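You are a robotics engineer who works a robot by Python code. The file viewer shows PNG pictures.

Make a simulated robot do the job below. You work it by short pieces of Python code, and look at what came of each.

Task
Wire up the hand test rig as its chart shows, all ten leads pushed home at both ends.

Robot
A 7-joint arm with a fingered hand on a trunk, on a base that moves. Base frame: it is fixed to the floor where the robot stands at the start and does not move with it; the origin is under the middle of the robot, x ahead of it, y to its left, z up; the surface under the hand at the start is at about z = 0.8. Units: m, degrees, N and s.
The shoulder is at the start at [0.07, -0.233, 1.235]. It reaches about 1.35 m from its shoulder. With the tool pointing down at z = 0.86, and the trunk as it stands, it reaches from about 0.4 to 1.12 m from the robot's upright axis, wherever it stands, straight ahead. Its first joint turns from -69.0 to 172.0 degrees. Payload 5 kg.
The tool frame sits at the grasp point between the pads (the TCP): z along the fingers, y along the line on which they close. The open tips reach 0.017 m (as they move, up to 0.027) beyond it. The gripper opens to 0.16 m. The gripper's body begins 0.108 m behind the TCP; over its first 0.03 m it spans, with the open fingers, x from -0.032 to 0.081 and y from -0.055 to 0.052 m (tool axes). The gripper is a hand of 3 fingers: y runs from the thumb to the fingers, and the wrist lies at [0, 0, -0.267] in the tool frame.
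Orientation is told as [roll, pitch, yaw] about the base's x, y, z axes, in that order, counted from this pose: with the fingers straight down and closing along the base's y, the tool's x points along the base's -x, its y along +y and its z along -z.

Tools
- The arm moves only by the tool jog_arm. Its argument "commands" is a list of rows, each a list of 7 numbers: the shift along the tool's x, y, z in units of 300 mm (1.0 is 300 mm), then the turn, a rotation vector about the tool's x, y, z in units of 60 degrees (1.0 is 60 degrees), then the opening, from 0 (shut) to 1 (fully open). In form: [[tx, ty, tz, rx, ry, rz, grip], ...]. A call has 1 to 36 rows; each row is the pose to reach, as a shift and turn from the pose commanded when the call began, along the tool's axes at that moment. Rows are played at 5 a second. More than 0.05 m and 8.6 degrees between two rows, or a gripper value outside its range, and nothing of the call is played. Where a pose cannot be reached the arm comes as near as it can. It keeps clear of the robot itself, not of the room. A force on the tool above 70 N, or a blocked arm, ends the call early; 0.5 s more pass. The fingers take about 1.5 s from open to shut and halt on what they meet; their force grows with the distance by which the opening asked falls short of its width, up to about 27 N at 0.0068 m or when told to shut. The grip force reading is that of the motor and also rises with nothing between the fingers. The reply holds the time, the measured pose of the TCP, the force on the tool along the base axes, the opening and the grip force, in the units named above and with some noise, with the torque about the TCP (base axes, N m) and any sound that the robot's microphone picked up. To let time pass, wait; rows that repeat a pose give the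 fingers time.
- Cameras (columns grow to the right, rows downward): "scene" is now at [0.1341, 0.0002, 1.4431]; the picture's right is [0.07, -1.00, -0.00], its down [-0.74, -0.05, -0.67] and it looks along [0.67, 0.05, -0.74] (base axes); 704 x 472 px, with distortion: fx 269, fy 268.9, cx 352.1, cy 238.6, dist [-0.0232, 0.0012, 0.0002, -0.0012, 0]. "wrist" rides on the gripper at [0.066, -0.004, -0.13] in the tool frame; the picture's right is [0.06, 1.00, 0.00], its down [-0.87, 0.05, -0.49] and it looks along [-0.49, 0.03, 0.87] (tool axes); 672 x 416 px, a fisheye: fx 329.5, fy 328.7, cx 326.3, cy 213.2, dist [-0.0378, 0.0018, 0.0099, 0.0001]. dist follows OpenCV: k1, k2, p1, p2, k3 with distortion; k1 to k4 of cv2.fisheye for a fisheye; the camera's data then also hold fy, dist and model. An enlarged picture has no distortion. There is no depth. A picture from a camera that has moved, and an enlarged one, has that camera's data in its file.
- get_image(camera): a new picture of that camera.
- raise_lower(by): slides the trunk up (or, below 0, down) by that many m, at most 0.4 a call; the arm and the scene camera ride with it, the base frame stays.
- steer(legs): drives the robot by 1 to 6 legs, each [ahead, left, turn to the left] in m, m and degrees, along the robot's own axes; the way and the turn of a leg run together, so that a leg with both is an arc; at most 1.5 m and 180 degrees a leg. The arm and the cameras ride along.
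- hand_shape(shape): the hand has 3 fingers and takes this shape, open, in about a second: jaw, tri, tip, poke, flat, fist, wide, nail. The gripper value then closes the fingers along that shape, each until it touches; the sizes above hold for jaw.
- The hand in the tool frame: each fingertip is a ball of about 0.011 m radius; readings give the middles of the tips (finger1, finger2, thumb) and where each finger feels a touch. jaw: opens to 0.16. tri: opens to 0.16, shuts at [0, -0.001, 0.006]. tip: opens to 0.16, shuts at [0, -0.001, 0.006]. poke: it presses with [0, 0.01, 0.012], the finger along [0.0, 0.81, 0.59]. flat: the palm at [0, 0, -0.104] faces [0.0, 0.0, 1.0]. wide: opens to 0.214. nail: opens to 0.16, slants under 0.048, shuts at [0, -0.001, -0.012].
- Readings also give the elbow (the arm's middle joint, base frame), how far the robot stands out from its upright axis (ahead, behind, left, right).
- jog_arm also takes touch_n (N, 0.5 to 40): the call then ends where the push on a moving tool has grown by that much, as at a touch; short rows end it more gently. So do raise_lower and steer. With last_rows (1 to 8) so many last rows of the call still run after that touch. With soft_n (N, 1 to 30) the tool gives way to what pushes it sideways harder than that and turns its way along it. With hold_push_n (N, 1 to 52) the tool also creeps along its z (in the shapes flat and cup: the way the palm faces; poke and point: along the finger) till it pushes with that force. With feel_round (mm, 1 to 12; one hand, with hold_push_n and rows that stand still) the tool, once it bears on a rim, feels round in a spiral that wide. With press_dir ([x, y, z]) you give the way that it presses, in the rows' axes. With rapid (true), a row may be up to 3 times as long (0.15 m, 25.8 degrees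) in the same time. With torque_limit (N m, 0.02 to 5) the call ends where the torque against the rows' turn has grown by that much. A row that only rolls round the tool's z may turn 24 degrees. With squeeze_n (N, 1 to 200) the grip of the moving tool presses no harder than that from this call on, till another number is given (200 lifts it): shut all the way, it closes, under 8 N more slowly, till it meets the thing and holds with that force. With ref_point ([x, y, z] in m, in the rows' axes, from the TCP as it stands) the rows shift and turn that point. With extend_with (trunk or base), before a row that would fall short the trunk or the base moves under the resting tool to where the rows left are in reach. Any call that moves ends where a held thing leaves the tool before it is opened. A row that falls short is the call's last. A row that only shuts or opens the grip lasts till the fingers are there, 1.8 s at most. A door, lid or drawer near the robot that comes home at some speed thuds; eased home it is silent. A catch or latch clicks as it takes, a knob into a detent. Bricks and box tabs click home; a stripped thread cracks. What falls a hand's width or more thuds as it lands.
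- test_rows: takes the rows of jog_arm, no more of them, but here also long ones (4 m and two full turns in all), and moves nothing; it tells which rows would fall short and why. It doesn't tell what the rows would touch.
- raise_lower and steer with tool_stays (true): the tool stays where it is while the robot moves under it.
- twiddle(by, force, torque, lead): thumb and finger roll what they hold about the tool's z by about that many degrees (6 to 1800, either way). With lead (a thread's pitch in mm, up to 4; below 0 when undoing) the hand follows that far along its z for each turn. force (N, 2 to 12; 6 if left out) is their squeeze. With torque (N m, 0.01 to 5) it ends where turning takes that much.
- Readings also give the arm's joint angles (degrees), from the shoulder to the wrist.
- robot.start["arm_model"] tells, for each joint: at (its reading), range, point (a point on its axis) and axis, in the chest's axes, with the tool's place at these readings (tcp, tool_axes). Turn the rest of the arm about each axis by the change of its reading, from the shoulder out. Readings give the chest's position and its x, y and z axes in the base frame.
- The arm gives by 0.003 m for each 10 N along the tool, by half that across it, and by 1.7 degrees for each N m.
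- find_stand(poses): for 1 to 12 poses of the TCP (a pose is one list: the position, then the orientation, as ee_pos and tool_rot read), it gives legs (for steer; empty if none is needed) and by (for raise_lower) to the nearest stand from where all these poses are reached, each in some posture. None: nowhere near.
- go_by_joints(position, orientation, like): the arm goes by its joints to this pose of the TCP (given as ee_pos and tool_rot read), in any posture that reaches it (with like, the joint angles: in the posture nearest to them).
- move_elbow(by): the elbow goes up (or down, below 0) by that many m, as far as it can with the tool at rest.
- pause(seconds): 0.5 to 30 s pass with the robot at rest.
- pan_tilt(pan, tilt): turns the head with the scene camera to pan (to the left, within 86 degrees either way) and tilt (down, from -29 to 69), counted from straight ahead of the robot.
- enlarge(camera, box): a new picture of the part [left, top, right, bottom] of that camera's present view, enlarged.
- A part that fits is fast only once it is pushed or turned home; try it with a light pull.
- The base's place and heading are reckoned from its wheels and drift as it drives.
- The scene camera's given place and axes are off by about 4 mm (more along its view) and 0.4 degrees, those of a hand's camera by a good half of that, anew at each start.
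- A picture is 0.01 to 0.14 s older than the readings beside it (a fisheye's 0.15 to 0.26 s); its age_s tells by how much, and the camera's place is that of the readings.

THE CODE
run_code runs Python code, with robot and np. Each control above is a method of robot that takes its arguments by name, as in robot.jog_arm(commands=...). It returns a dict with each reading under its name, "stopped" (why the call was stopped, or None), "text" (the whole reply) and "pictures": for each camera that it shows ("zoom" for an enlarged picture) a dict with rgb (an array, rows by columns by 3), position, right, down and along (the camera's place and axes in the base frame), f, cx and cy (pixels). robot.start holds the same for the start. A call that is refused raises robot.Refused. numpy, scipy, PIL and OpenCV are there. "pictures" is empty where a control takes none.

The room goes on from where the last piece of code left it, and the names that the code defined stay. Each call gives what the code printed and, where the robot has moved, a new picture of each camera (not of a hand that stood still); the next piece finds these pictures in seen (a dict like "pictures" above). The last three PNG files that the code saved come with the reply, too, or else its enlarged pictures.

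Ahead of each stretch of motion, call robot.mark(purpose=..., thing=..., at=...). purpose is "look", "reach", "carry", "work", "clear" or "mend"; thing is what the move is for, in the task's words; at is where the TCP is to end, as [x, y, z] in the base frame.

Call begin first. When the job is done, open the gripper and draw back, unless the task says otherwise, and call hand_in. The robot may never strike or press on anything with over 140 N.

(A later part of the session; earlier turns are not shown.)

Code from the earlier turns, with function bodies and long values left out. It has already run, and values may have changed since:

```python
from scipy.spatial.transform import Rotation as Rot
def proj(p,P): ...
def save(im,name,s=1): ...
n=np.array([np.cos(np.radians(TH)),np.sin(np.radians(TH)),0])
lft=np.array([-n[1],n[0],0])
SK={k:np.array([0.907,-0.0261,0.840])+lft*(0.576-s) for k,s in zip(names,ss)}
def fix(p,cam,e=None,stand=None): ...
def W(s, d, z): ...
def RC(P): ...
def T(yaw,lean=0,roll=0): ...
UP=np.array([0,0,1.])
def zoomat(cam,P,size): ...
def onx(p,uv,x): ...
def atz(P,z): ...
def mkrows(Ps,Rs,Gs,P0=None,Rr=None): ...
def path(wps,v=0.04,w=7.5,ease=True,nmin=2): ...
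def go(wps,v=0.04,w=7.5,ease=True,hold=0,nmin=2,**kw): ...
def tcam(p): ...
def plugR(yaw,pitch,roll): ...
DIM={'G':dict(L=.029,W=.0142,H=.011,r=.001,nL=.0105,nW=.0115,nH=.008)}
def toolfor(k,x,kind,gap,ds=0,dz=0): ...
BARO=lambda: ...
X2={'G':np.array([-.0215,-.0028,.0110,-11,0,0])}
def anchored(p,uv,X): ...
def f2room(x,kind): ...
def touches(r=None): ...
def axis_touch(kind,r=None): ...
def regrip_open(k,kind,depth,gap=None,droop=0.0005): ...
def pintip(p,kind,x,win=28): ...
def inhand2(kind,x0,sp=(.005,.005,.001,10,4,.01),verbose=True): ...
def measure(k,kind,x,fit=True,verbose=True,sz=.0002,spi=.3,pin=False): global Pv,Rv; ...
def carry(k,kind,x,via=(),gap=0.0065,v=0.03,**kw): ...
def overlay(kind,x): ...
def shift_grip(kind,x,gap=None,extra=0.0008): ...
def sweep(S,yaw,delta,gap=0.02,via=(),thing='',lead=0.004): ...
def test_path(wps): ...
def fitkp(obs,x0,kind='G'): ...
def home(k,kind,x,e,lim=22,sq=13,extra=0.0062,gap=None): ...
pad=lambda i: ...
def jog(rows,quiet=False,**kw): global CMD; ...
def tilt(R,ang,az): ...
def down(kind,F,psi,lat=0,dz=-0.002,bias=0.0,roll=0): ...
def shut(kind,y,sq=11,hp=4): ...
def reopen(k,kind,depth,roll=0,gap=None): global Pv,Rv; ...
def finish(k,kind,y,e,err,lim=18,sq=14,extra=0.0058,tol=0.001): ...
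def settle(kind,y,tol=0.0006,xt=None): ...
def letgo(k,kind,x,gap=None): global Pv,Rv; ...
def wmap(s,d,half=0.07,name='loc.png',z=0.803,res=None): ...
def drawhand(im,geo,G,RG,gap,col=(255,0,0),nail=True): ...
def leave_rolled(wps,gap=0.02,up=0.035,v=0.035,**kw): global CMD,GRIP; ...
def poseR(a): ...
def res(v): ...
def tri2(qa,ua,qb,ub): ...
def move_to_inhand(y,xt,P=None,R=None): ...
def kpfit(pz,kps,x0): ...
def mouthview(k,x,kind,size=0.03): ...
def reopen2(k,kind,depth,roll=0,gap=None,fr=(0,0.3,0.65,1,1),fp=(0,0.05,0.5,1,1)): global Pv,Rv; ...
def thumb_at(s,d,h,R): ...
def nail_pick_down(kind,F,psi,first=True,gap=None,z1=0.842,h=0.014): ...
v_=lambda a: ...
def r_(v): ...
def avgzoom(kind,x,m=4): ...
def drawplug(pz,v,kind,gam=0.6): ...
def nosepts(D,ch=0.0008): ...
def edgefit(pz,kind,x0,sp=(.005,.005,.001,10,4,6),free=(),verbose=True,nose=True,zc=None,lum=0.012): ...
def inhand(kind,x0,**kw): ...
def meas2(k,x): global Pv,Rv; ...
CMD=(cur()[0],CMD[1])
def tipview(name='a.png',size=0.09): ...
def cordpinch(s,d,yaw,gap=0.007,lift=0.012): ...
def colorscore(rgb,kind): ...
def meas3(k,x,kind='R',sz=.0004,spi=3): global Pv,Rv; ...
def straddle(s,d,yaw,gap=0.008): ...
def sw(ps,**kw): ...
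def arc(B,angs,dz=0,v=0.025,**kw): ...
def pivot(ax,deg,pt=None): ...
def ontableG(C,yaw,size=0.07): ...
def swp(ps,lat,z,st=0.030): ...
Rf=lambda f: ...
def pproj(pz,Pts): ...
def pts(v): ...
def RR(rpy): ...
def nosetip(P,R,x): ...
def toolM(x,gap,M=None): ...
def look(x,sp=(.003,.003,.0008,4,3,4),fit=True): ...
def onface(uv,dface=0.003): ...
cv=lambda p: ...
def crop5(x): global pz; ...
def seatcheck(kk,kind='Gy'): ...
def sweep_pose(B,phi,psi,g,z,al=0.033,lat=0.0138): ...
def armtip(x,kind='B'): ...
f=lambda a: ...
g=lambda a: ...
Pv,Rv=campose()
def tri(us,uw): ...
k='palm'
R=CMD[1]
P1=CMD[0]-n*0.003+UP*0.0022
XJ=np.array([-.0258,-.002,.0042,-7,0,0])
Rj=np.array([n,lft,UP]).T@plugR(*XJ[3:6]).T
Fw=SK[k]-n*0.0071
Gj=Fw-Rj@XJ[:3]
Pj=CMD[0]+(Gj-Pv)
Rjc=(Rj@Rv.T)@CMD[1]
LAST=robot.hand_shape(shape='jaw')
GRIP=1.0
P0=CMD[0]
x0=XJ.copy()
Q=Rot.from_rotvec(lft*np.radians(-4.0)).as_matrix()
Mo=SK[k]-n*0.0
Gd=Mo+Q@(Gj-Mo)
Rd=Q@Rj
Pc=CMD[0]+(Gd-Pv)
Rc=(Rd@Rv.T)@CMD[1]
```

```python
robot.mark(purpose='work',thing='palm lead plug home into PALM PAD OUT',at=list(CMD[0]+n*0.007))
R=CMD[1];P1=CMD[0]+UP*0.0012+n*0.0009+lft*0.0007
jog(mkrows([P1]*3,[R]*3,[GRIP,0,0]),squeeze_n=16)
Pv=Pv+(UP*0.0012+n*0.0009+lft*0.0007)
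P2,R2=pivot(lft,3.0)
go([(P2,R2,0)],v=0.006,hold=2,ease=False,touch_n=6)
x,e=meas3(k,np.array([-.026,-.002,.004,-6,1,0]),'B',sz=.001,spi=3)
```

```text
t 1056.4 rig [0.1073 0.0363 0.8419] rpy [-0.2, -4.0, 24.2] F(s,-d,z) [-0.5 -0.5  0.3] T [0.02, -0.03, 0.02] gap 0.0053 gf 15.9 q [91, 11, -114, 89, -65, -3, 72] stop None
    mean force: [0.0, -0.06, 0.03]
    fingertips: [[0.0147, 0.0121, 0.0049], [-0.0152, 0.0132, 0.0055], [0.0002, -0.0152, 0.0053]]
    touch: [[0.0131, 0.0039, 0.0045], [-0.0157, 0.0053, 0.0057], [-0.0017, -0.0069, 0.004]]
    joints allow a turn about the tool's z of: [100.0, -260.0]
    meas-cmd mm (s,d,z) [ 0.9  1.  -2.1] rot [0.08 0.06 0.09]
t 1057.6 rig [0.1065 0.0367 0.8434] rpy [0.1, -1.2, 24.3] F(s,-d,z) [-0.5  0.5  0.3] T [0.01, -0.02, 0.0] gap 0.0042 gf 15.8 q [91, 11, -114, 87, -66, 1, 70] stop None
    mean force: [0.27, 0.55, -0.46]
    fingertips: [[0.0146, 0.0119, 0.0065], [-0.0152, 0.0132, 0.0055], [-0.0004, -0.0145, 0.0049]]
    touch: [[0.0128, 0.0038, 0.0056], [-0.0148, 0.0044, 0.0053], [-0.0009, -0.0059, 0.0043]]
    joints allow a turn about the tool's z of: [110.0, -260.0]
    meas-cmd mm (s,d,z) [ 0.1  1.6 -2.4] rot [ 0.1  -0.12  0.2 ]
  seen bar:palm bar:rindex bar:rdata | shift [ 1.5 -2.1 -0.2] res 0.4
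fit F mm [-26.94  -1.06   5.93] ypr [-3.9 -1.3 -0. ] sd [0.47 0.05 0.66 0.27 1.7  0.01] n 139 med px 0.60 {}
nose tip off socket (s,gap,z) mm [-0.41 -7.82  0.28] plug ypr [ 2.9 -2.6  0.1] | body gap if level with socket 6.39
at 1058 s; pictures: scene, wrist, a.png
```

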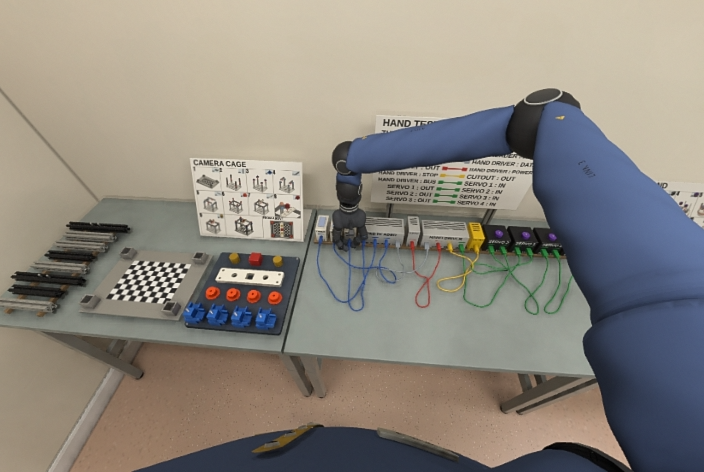

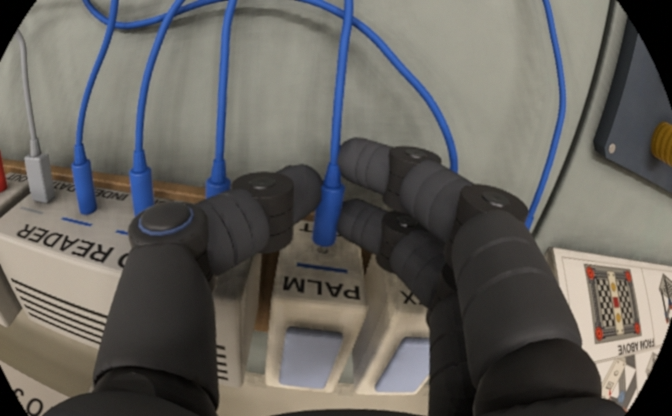

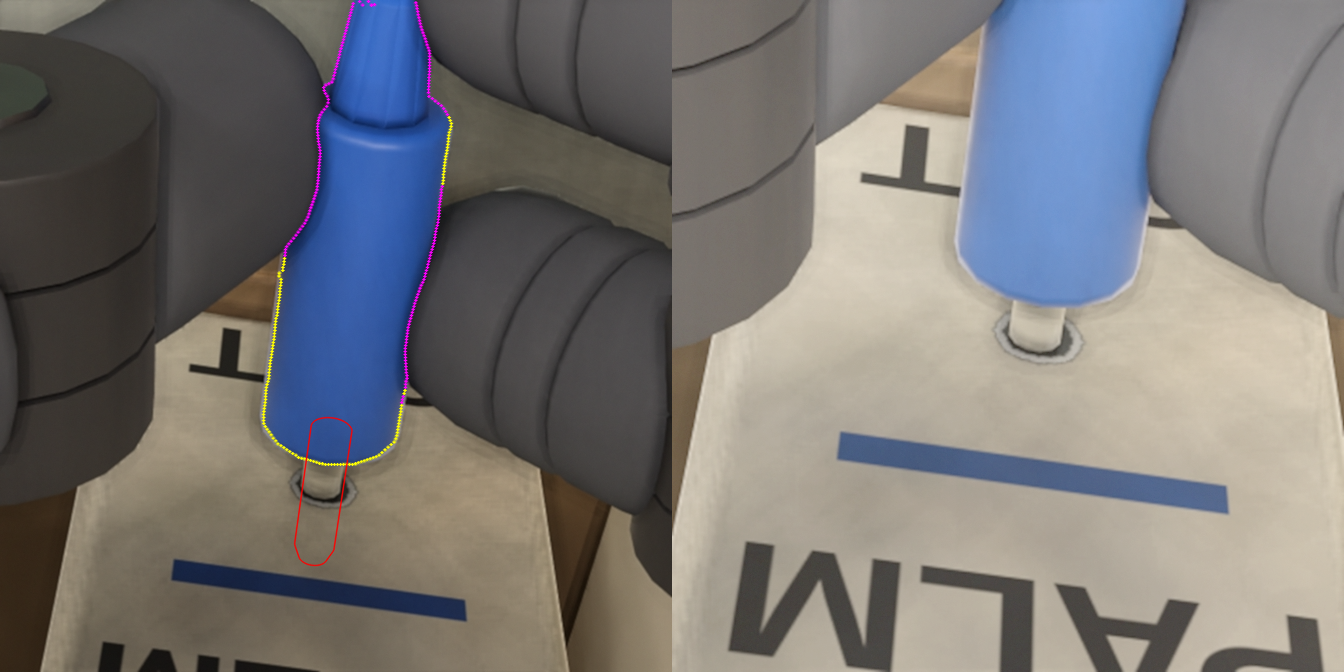

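```python
import inspect
x,e=meas3(k,x,'B');print(x,e,Pv,RC(Pv) if callable(RC) else None)
```

```text
seen bar:palm bar:rindex bar:rdata | shift [ 1.5 -2.1 -0.2] res 0.4
fit F mm [-27.17  -1.08   6.16] ypr [-4.  -2.1 -0. ] sd [0.3  0.05 0.36 0.25 1.68 0.01] n 138 med px 0.55 {}
nose tip off socket (s,gap,z) mm [-0.39 -8.05  0.25] plug ypr [ 2.8 -3.4  0.1] | body gap if level with socket 6.32
[-0.0272 -0.0011  0.0062 -4.0317 -2.1311 -0.    ] [-0.0004 -0.008   0.0002] [0.7395 0.4031 0.8438] [0.1103 0.0331 0.8438]
at 1058 s; pictures: a.png
```

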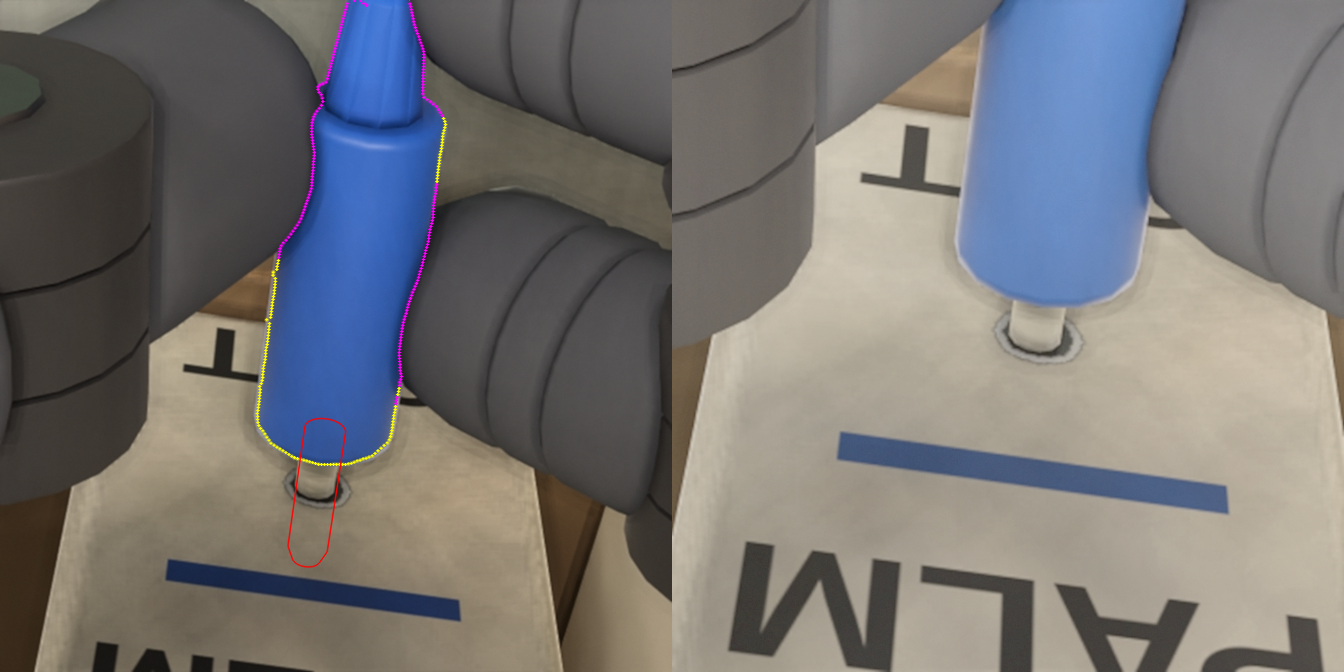

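```python
Q=Rot.from_rotvec(np.array(lft)*np.radians(2.5)).as_matrix()@Rot.from_rotvec(np.array(UP)*np.radians(-2.3)).as_matrix()
pt=SK[k]
P1=CMD[0]+(pt+Q@(Pv-pt)-Pv);R1=Q@CMD[1]
print(RC(CMD[0]),RC(P1))
robot.mark(purpose='work',thing='blue plug into PALM PAD',at=list(map(float,P1+n*0.007)))
r=go([(P1,R1,None),(P1+n*0.014,R1,None)],v=0.005,ease=False,touch_n=17,hold=2)
x,e=meas3(k,x,'B')
```

```text
[0.1064 0.0351 0.8458] [0.105  0.0349 0.8472]
t 1059.2 rig [0.1038 0.0294 0.8438] rpy [0.3, 2.0, 22.0] F(s,-d,z) [ 1.  -4.5  1.9] T [0.0, -0.05, -0.03] gap 0.004 gf 16.0 q [90, 10, -113, 83, -68, 5, 70] stop stopped in row 5: the force on the tool changed by as much as was asked; the commanded pose now lies on the row's line, as far along as the tool got
    fingertips: [[0.0146, 0.0119, 0.0065], [-0.0152, 0.0132, 0.0055], [-0.0001, -0.0151, 0.0049]]
    touch: [[0.0141, 0.0042, 0.0046], [-0.0148, 0.0052, 0.0041], [-0.0007, -0.0069, 0.0037]]
    joints allow a turn about the tool's z of: [110.0, -260.0]
    heard: snap
    stopped in row 5: the force on the tool changed by as much as was asked; the commanded pose now lies on the row's line, as far along as the tool got
    meas-cmd mm (s,d,z) [-0.8 -0.  -3.4] rot [-0.16  0.53  0.2 ]
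  seen bar:palm bar:rdata | shift [ 1.9 -2.7 -1.7] res 0.2
fit F mm [-27.45  -1.7    6.22] ypr [-5.2 -2.5 -0. ] sd [0.28 0.05 0.34 0.26 1.72 0.01] n 131 med px 0.36 {}
nose tip off socket (s,gap,z) mm [ -0.03 -15.81  -1.98] plug ypr [-0.4 -0.4  0.1] | body gap if level with socket -0.51
at 1059 s; pictures: scene, wrist, a.png
```

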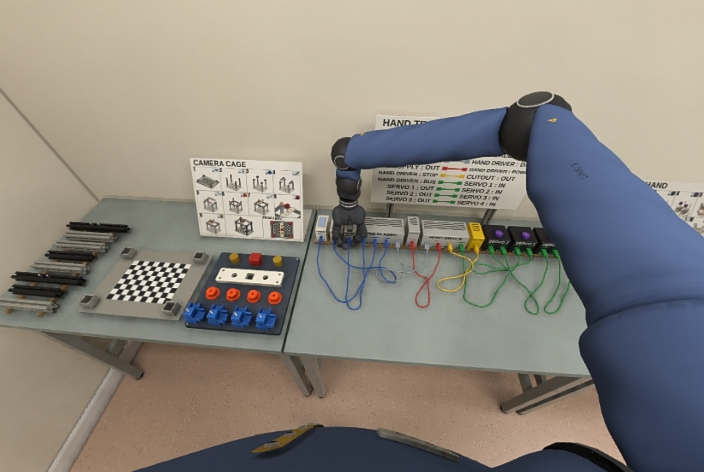

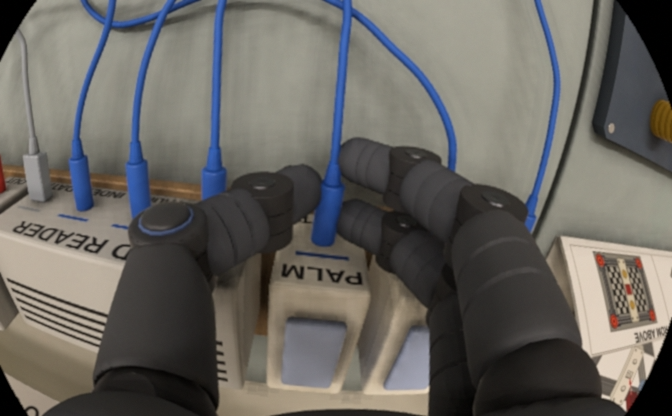

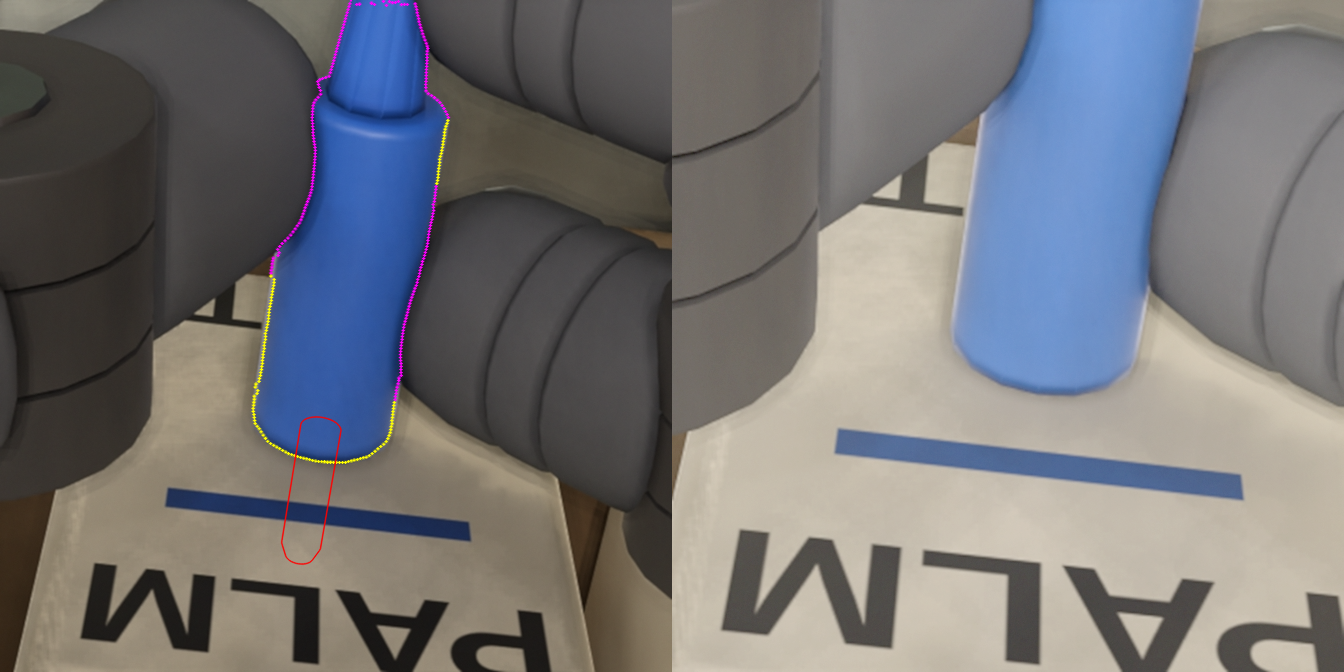

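```python
P0,Rr=CMD
Pe=W(0.125,0.075,0.93) if True else None
print(RC(P0),Pe)
wps=[(P0,Rr,0.0115,0.01),(P0+UP*0.012-n*0.001,Rr,0.0115,0.015),(P0+UP*0.04-n*0.010,Rr,0.0125,0.03),(Pe,T(17.3,0,0),0.04,0.06)]
rows=path(wps,0.04,7.5,True,2)
print(len(rows));print(np.round(rows,3))
```

```text
[0.1046 0.0295 0.8472] [0.7039 0.3765 0.93  ]
5
[[ 0.     0.     0.    -0.     0.     0.     0.069]
 [ 0.004  0.    -0.041 -0.     0.     0.     0.072]
 [ 0.034  0.003 -0.127 -0.     0.     0.     0.078]
 [ 0.107 -0.025 -0.222  0.001 -0.012  0.037  0.164]
 [ 0.164 -0.055 -0.272  0.003 -0.024  0.075  0.25 ]]
at 1059 s; pictures: none, as the robot has not moved
```

```python
robot.mark(purpose='clear',thing='blue plug in PALM PAD',at=list(map(float,Pe)))
wps=[(P0,Rr,0.012,0.01),(P0+UP*0.012-n*0.001,Rr,0.012,0.006),(P0+UP*0.04-n*0.010,Rr,0.0125,0.014),(Pe,T(17.3,0,0),0.04,0.022)]
rows=path(wps,0.02,7.5,True,2)
print(np.round(rows,3))
r=go(wps,v=0.02,hold=2)
```

```text
[[ 0.     0.     0.    -0.     0.     0.     0.07 ]
 [ 0.001  0.    -0.009 -0.     0.     0.     0.075]
 [ 0.003  0.    -0.032 -0.     0.     0.     0.075]
 [ 0.01   0.001 -0.063 -0.     0.     0.     0.075]
 [ 0.025  0.003 -0.106 -0.     0.     0.     0.077]
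 [ 0.047  0.002 -0.151  0.    -0.001  0.002  0.084]
 [ 0.084 -0.013 -0.197  0.001 -0.007  0.022  0.129]
 [ 0.135 -0.039 -0.247  0.002 -0.018  0.055  0.205]
 [ 0.164 -0.055 -0.272  0.003 -0.024  0.075  0.25 ]]
t 1062.8 rig [0.1253 0.0721 0.9263] rpy [0.0, 0.2, 17.6] F(s,-d,z) [ 1.2 -0.6  0.2] T [0.01, 0.01, 0.03] gap 0.0397 gf 0.1 q [96, 15, -111, 96, -70, 4, 81] stop None
    mean force: [-0.35, 0.2, 0.31]
    fingertips: [[0.015, 0.0302, 0.0065], [-0.0156, 0.0298, 0.0057], [0.0003, -0.0312, 0.0051]]
    joints allow a turn about the tool's z of: [90.0, -270.0]
    meas-cmd mm (s,d,z) [ 0.3 -2.9 -3.7] rot [-0.06  0.19  0.3 ]
at 1063 s; pictures: scene, wrist
```

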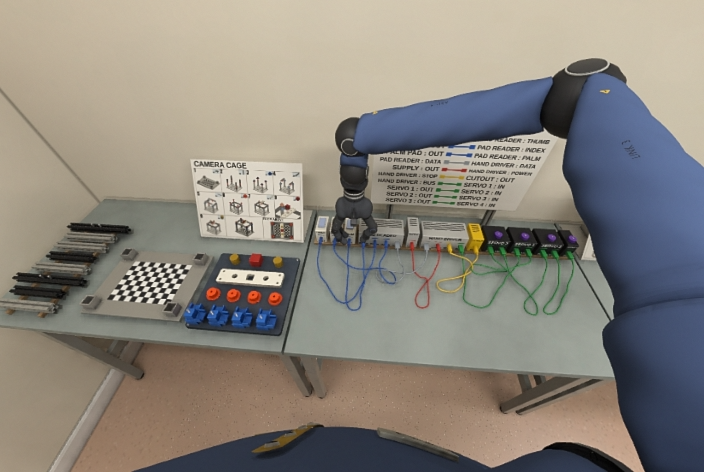

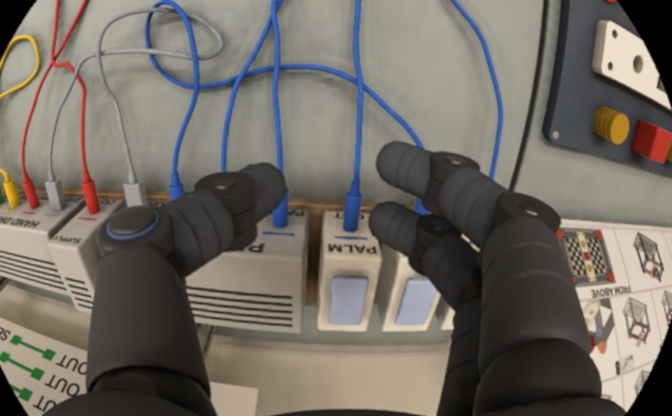

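```python
order=['thumb','index','palm','rpalm','rthumb','rindex','rdata','supply','ddata','power','stop','bus','cutout','s2in','s2out','s1in','s1out','s3in','s3out','s4in']
import cv2
def strip(cam,keys,size,px=300):
    ims=[]
    for kk in keys:
        try:
            p=zoomat(cam,SK[kk]-n*0.010,size);im=cv2.resize(g(p['rgb']),(px,px),interpolation=cv2.INTER_AREA)
        except Exception as ex:
            im=np.zeros((px,px,3),np.uint8)
        im=np.ascontiguousarray(im);cv2.putText(im,kk,(4,18),cv2.FONT_HERSHEY_SIMPLEX,0.6,(255,0,255),2);ims.append(im)
    return ims
ims=strip('scene',order,0.075,310)
save(np.vstack([np.hstack(ims[i:i+5]) for i in range(0,20,5)]),'a.png')
ims=strip('wrist',['palm','rpalm','rdata','supply','ddata','power'],0.06,450)
save(np.vstack([np.hstack(ims[i:i+3]) for i in range(0,6,3)]),'b.png')
```

```text
at 1063 s; pictures: a.png, b.png
```

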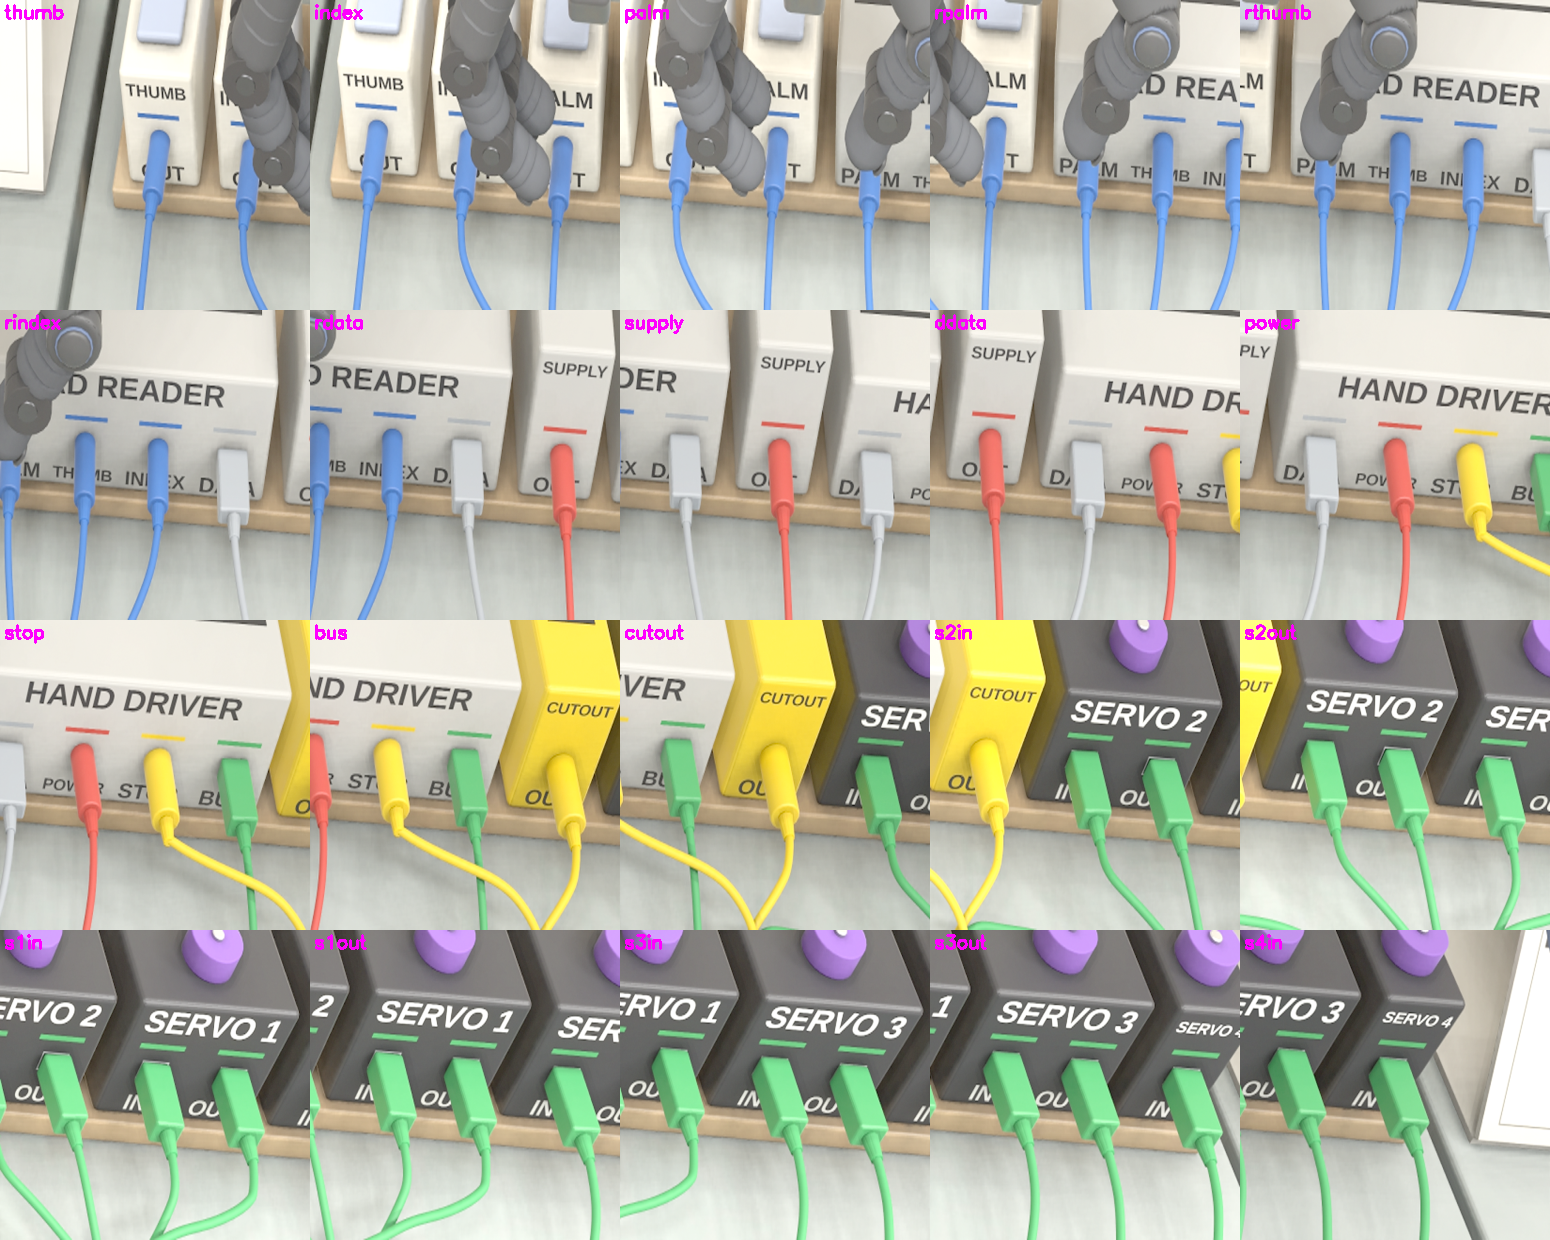

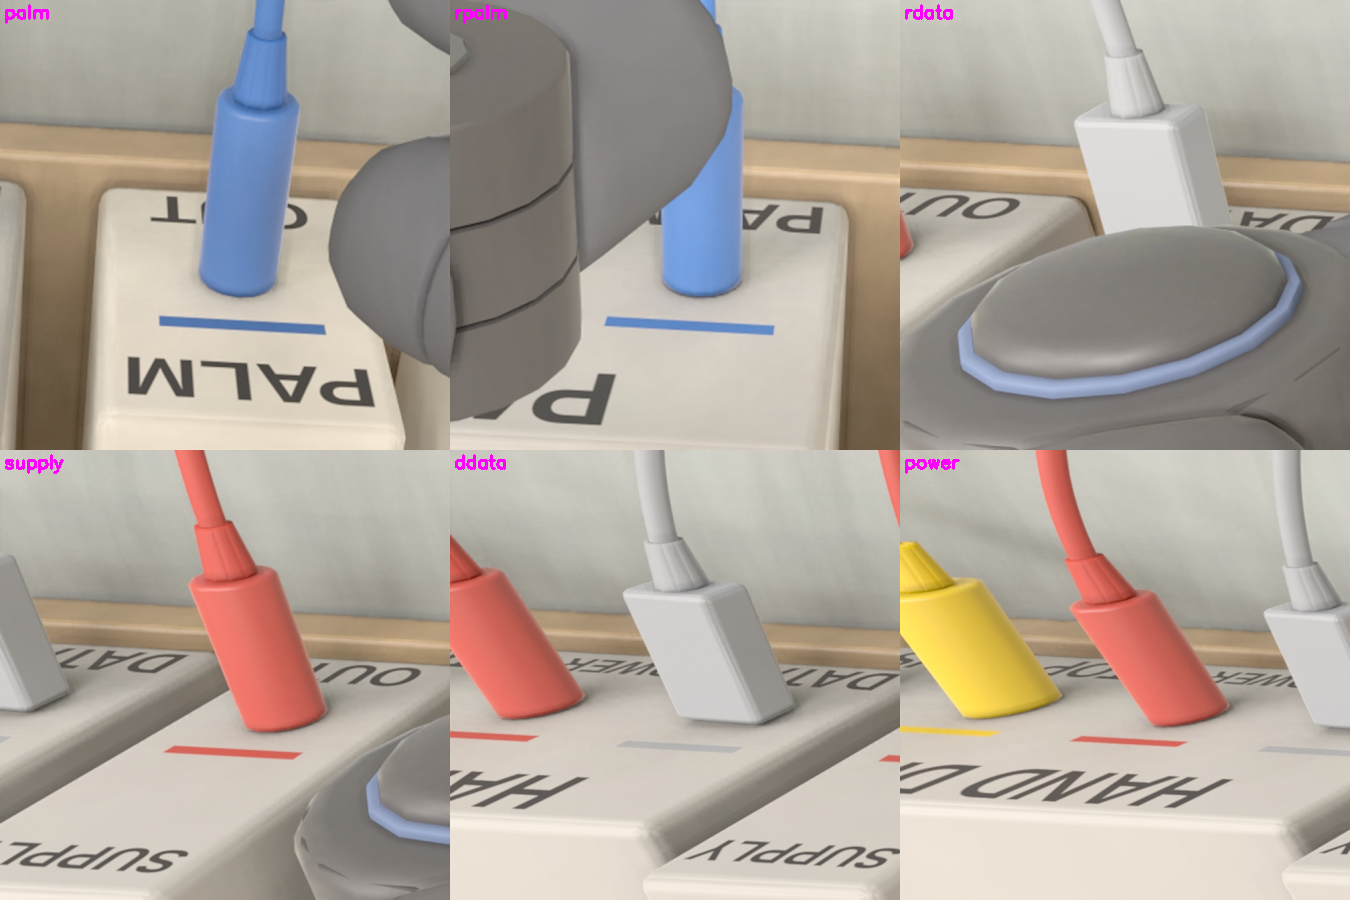

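```python
gk=['bus','s2in','s2out','s1in','s1out','s3in','s3out','s4in']
def avgz(cam,P,size,N=6):
    ps=[zoomat(cam,P,size) for i in range(N)]
    p=dict(ps[0]);p['rgb']=np.mean([q['rgb'].astype(float) for q in ps if q['rgb'].shape==ps[0]['rgb'].shape],0).astype(np.uint8);return p
ZG={kk:avgz('scene',SK[kk]-n*0.012,0.045) for kk in gk}
ims=[]
for kk in gk:
    im=np.ascontiguousarray(cv2.resize(g(ZG[kk]['rgb']),(390,390),interpolation=cv2.INTER_AREA));cv2.putText(im,kk,(4,18),cv2.FONT_HERSHEY_SIMPLEX,0.6,(255,0,255),2);ims.append(im)
print(ZG['bus']['rgb'].shape)
save(np.vstack([np.hstack(ims[i:i+4]) for i in range(0,8,4)]),'a.png')
```

```text
(474, 704, 3)
at 1063 s; pictures: a.png
```

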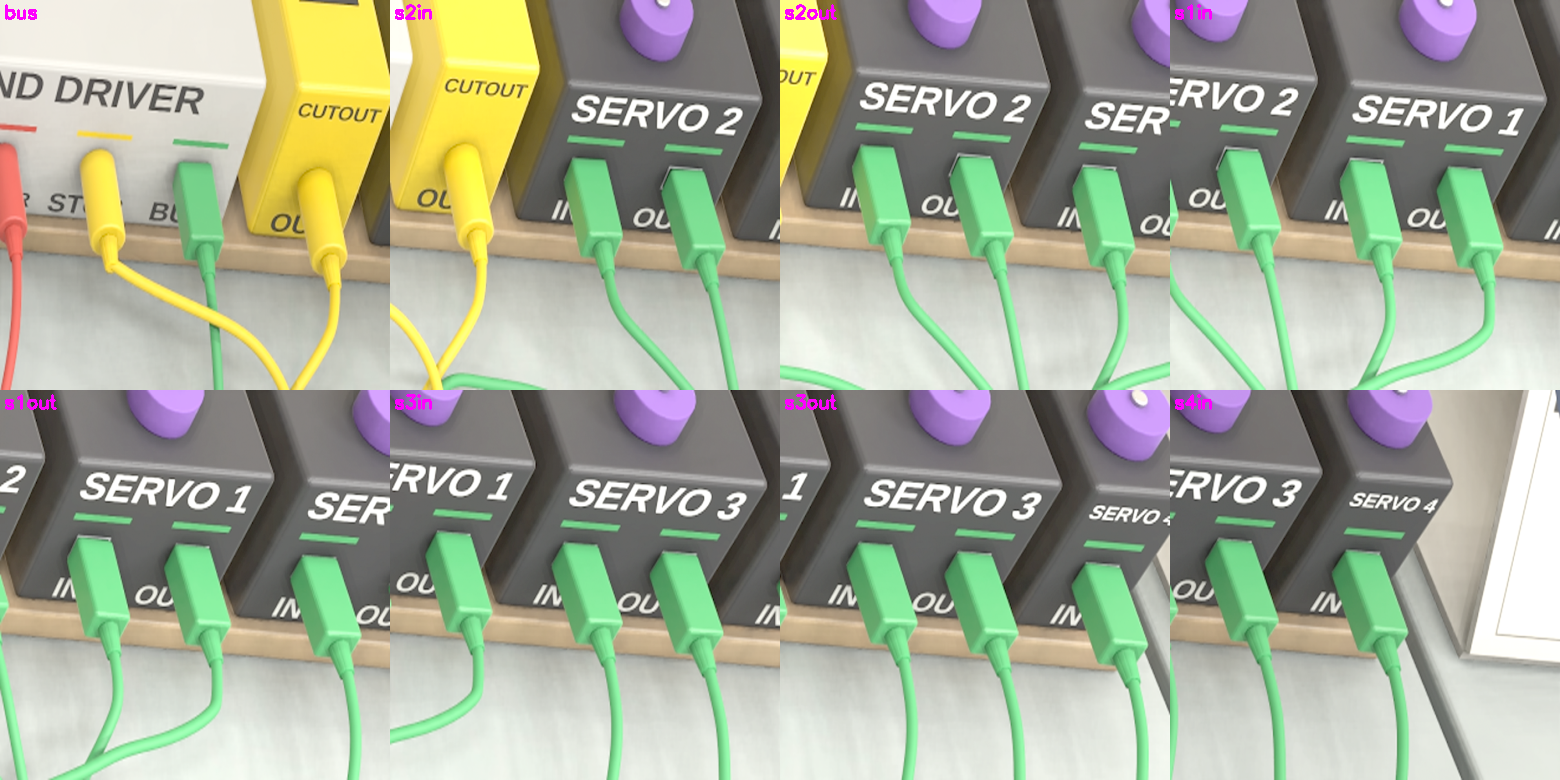

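```python
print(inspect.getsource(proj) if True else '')
def crop(p,P,half,px):
    uv=proj(p,P);M=np.array([[px/(2*half),0,px/2-uv[0]*px/(2*half)],[0,px/(2*half),px/2-uv[1]*px/(2*half)]])
    return cv2.warpAffine(p['rgb'],M,(px,px),flags=cv2.INTER_CUBIC),M
ims=[]
for kk in gk:
    p=fix(ZG[kk],'s');im,M=crop(p,SK[kk]-n*0.012,55,390);im=np.ascontiguousarray(g(im))
    cv2.putText(im,kk,(4,18),cv2.FONT_HERSHEY_SIMPLEX,0.6,(255,0,255),2);ims.append(im)
save(np.vstack([np.hstack(ims[i:i+4]) for i in range(0,8,4)]),'a.png')
```

```text
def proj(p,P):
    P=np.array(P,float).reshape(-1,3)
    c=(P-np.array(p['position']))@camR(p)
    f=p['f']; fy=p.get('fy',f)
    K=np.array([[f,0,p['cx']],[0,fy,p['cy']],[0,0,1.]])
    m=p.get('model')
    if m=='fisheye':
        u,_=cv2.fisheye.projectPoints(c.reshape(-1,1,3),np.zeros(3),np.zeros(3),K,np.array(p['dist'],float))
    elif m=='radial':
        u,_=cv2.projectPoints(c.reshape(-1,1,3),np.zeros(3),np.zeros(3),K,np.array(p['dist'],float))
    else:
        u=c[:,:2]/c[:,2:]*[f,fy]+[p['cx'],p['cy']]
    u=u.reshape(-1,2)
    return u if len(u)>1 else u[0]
at 1063 s; pictures: a.png
```

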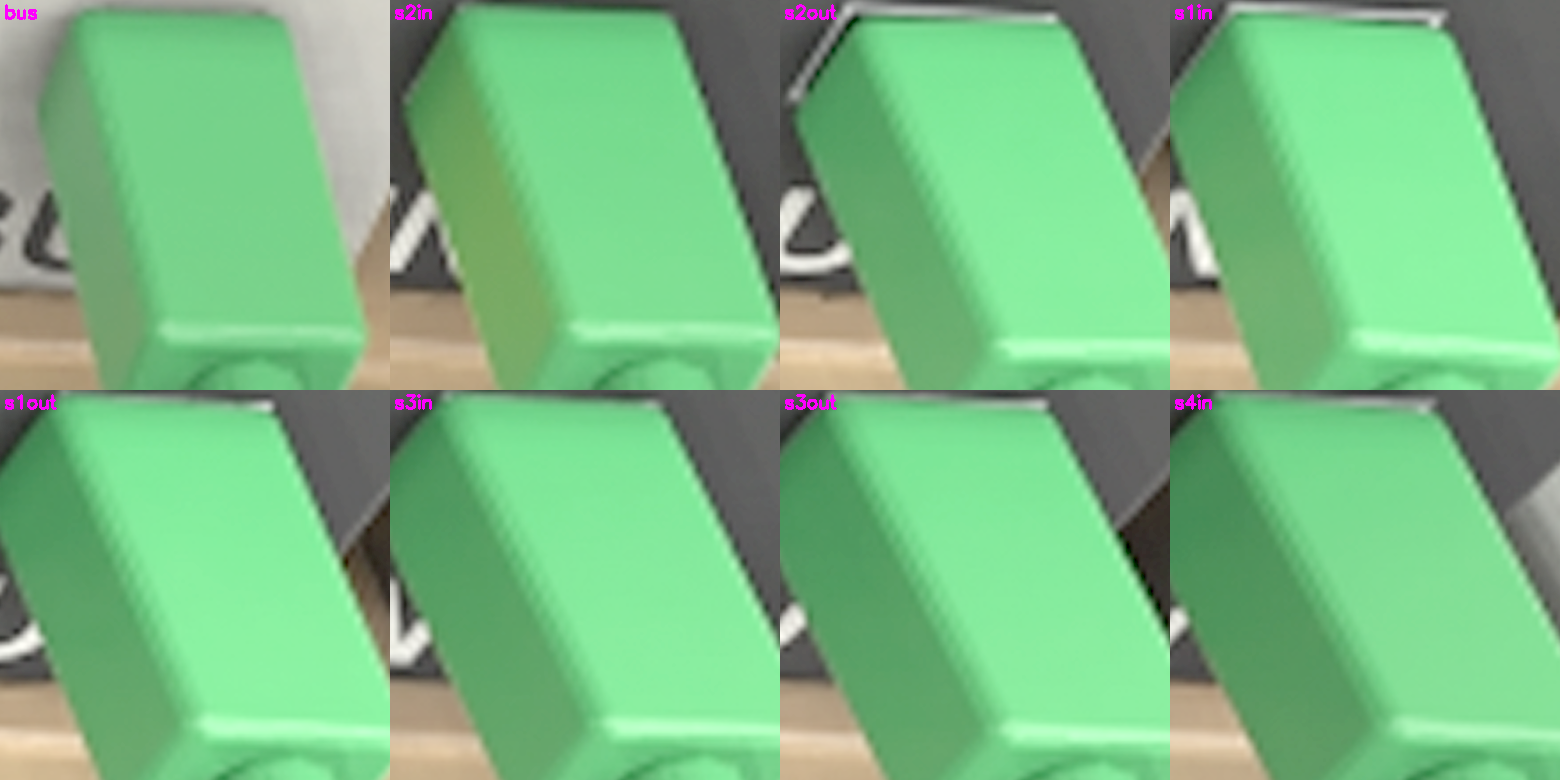

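```python
G_=globals()
for a in ['X1','X2','X3','XJ','GEO','geo','TIP','FULL']:
    if a in G_: print(a,G_[a] if not isinstance(G_[a],dict) else {b:np.shape(c) for b,c in G_[a].items()})
```

```text
X2 {'G': (6,), 'B': (6,), 'Y': (6,), 'Gy': (6,), 'R': (6,)}
XJ [-0.0258 -0.002   0.0042 -7.      0.      0.    ]
geo (0.155, 0.16, 0.00017500000000000003)
TIP [ 0.     -0.0385  0.004 ]
FULL {'rpalm', 's4in', 'ddata', 's3in', 'index', 'power', 's1in', 's1out', 'rthumb', 's3out', 'supply', 's2in', 's2out', 'stop', 'cutout', 'thumb', 'rdata', 'bus', 'rindex'}
at 1063 s; pictures: none, as the robot has not moved
```

```python
q=tcam(robot.get_image(camera='wrist')['pictures']['wrist'])
for nm,uv,xx in (('thumb knuckle shut',(261,184),0.0105),('f1 knuckle shut',(414,155),0.0255),('thumb knuckle .04',(222,183),0.0105),('f1 knuckle .04',(453,160),0.0255),('thumb j2 shut',(163,222),0.012),('f1 j2 shut',(490,200),0.027)):
    print(nm,(onx(q,np.array(uv,float),xx)*1000).round(1))
print(LAST['fingertips'])
ts=[[],[]]
for kk in ('s2out','s1in'):
    Pt,Rt=toolfor(kk,X2['G'],'G',-DIM['G']['nL']+0.0013);print(kk,RC(Pt),Pt,Rot.from_matrix(Rt@T(0).T).as_euler('xyz',degrees=True))
```

```text
thumb knuckle shut [ 10.5 -27.4 -12.9]
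f1 knuckle shut [ 25.5  30.5 -11.1]
thumb knuckle .04 [ 10.5 -43.2 -13.3]
f1 knuckle .04 [ 25.5  46.5 -12.3]
thumb j2 shut [ 12.  -53.5 -47. ]
f1 j2 shut [ 27.   44.7 -49.7]
[[0.015, 0.0302, 0.0065], [-0.0156, 0.0298, 0.0057], [0.0003, -0.0312, 0.0051]]
s2out [0.6729 0.0249 0.8479] [ 0.9146 -0.1317  0.8479] [ 0.      0.     25.8022]
s1in [0.7268 0.0249 0.8479] [ 0.9306 -0.1831  0.8479] [ 0.      0.     25.8022]
at 1063 s; pictures: none, as the robot has not moved
```

```python
KIND={kk:('B' if i<6 else 'G') for i,kk in enumerate(order)}
KIND.update(rdata='Gy',ddata='Gy',supply='R',power='R',stop='Y',cutout='Y')
def faceview(kk,cam='scene',N=5,res=0.0001):
    ps=[fix(zoomat(cam,SK[kk],0.045),cam[0]) for i in range(N)]
    p=ps[0];ss=np.arange(-.016,.016,res);zz=np.arange(.020,-.012,-res)
    S_,Z_=np.meshgrid(ss,zz);P=SK[kk]-S_[...,None]*lft+Z_[...,None]*UP
    uv=proj(p,P.reshape(-1,3)).reshape(S_.shape+(2,)).astype(np.float32)
    a=np.mean([q['rgb'].astype(np.float32) for q in ps],0)
    return cv2.remap(a,uv[...,0],uv[...,1],cv2.INTER_CUBIC),p
FV={kk:faceview(kk) for kk in order}
ims=[]
for kk in order:
    im=np.ascontiguousarray(g(np.clip(FV[kk][0],0,255)));cv2.putText(im,kk,(4,18),cv2.FONT_HERSHEY_SIMPLEX,0.6,(255,0,255),2);ims.append(im)
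save(np.vstack([np.hstack(ims[i:i+5]) for i in range(0,20,5)]),'a.png')
```

```text
at 1063 s; pictures: a.png
```

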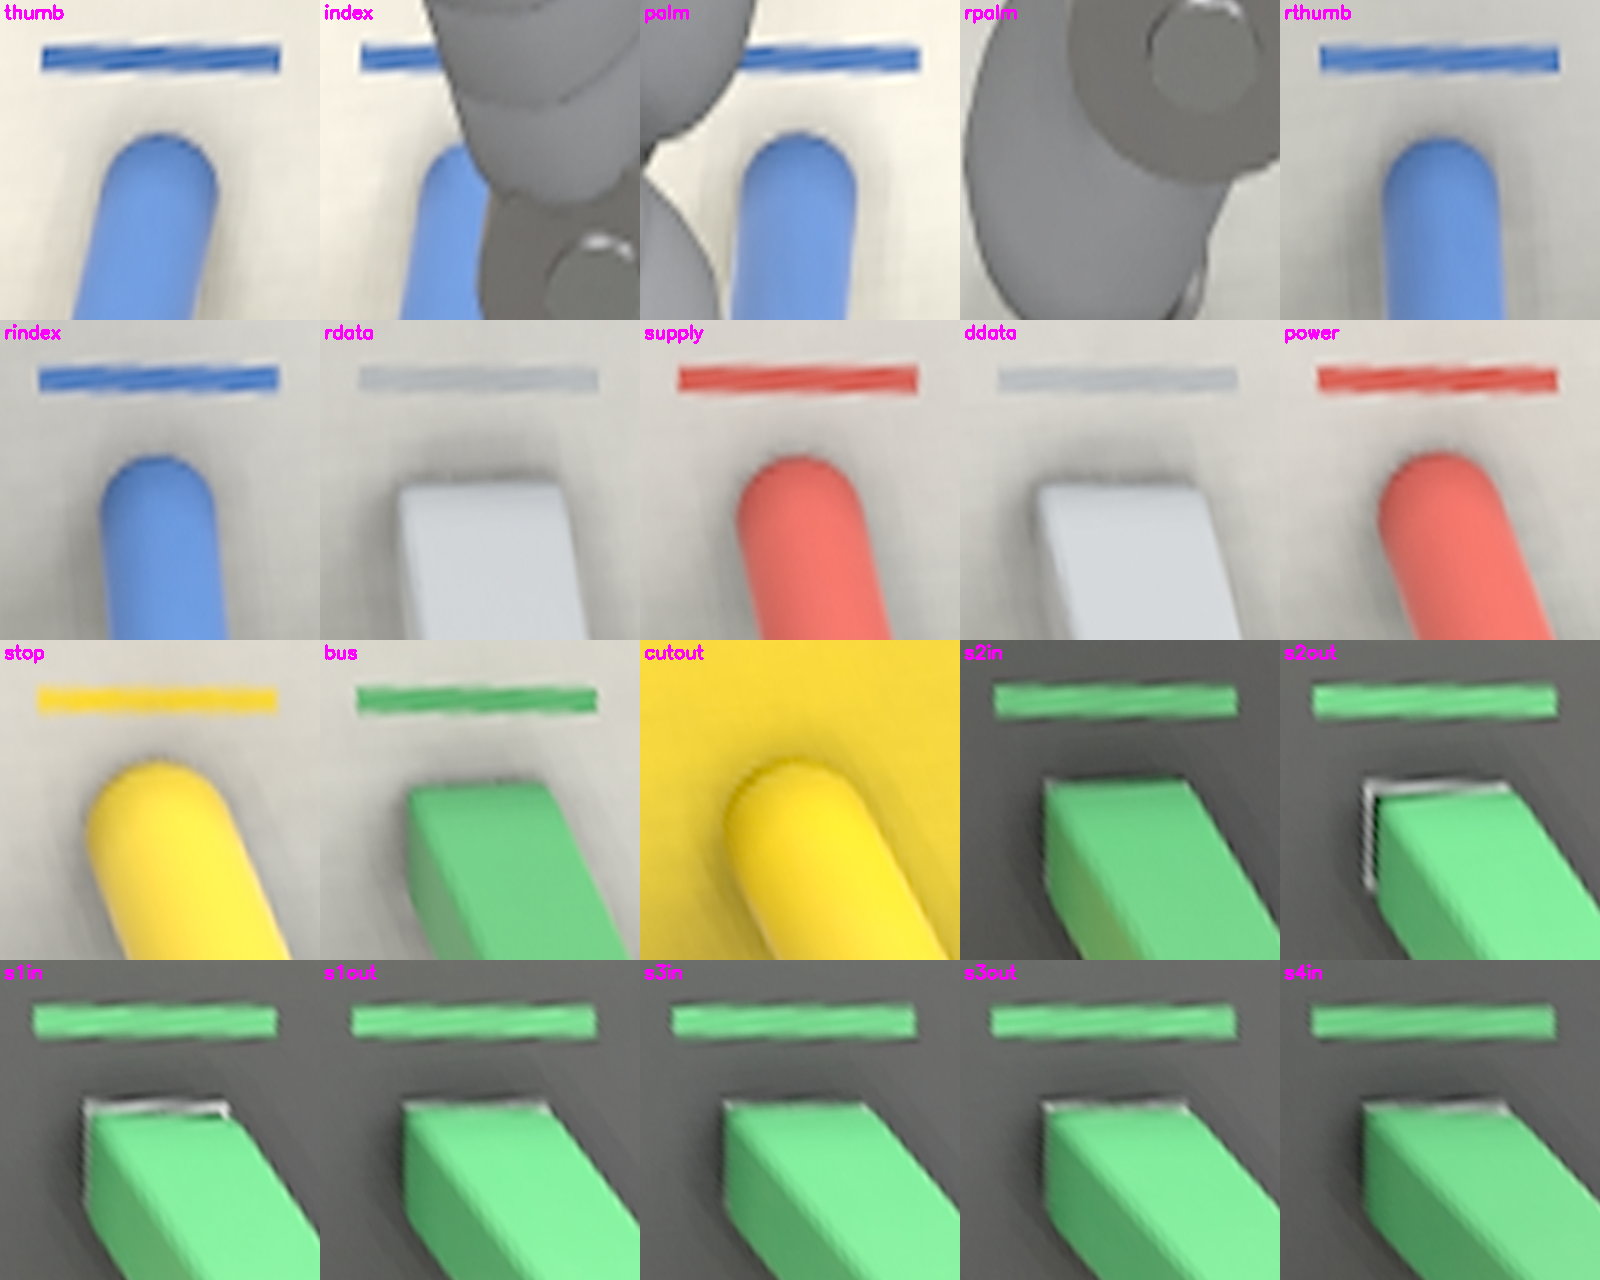

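```python
def faceview2(kk,cam='scene',N=5,res=0.00012):
    ps=[fix(zoomat(cam,SK[kk]-n*0.015,0.05),cam[0]) for i in range(N)]
    p=ps[0];ss=np.arange(-.012,.012,res);zz=np.arange(.018,-.045,-res)
    S_,Z_=np.meshgrid(ss,zz);c=p['position']-SK[kk];sh=(c@lft)/(c[2])
    P=SK[kk]-S_[...,None]*lft+Z_[...,None]*UP+(np.minimum(Z_,0.005)-0.005)[...,None]*lft*sh
    uv=proj(p,P.reshape(-1,3)).reshape(S_.shape+(2,)).astype(np.float32)
    a=np.mean([q['rgb'].astype(np.float32) for q in ps],0)
    return cv2.remap(a,uv[...,0],uv[...,1],cv2.INTER_CUBIC),np.degrees(np.arctan2(c[2],-c@n))
ims=[]
ks=['thumb','index','palm','rpalm','rthumb','rindex','rdata','ddata','bus','s2in','s2out','s1in','s1out','s3in','s3out','s4in']
for kk in ks:
    a,el=faceview2(kk);im=np.ascontiguousarray(np.clip(a*1.3,0,255).astype(np.uint8));cv2.putText(im,kk,(4,18),cv2.FONT_HERSHEY_SIMPLEX,0.6,(255,0,255),2);ims.append(im)
print(el)
save(np.vstack([np.hstack(ims[i:i+8]) for i in range(0,16,8)]),'a.png')
p=avgz('wrist',SK['ddata']-n*0.004,0.035);p2=avgz('wrist',SK['rpalm']-n*0.004,0.035)
save(np.hstack([g(p['rgb']),g(p2['rgb'])]),'b.png')
```

```text
48.30462568058483
at 1063 s; pictures: a.png, b.png
```

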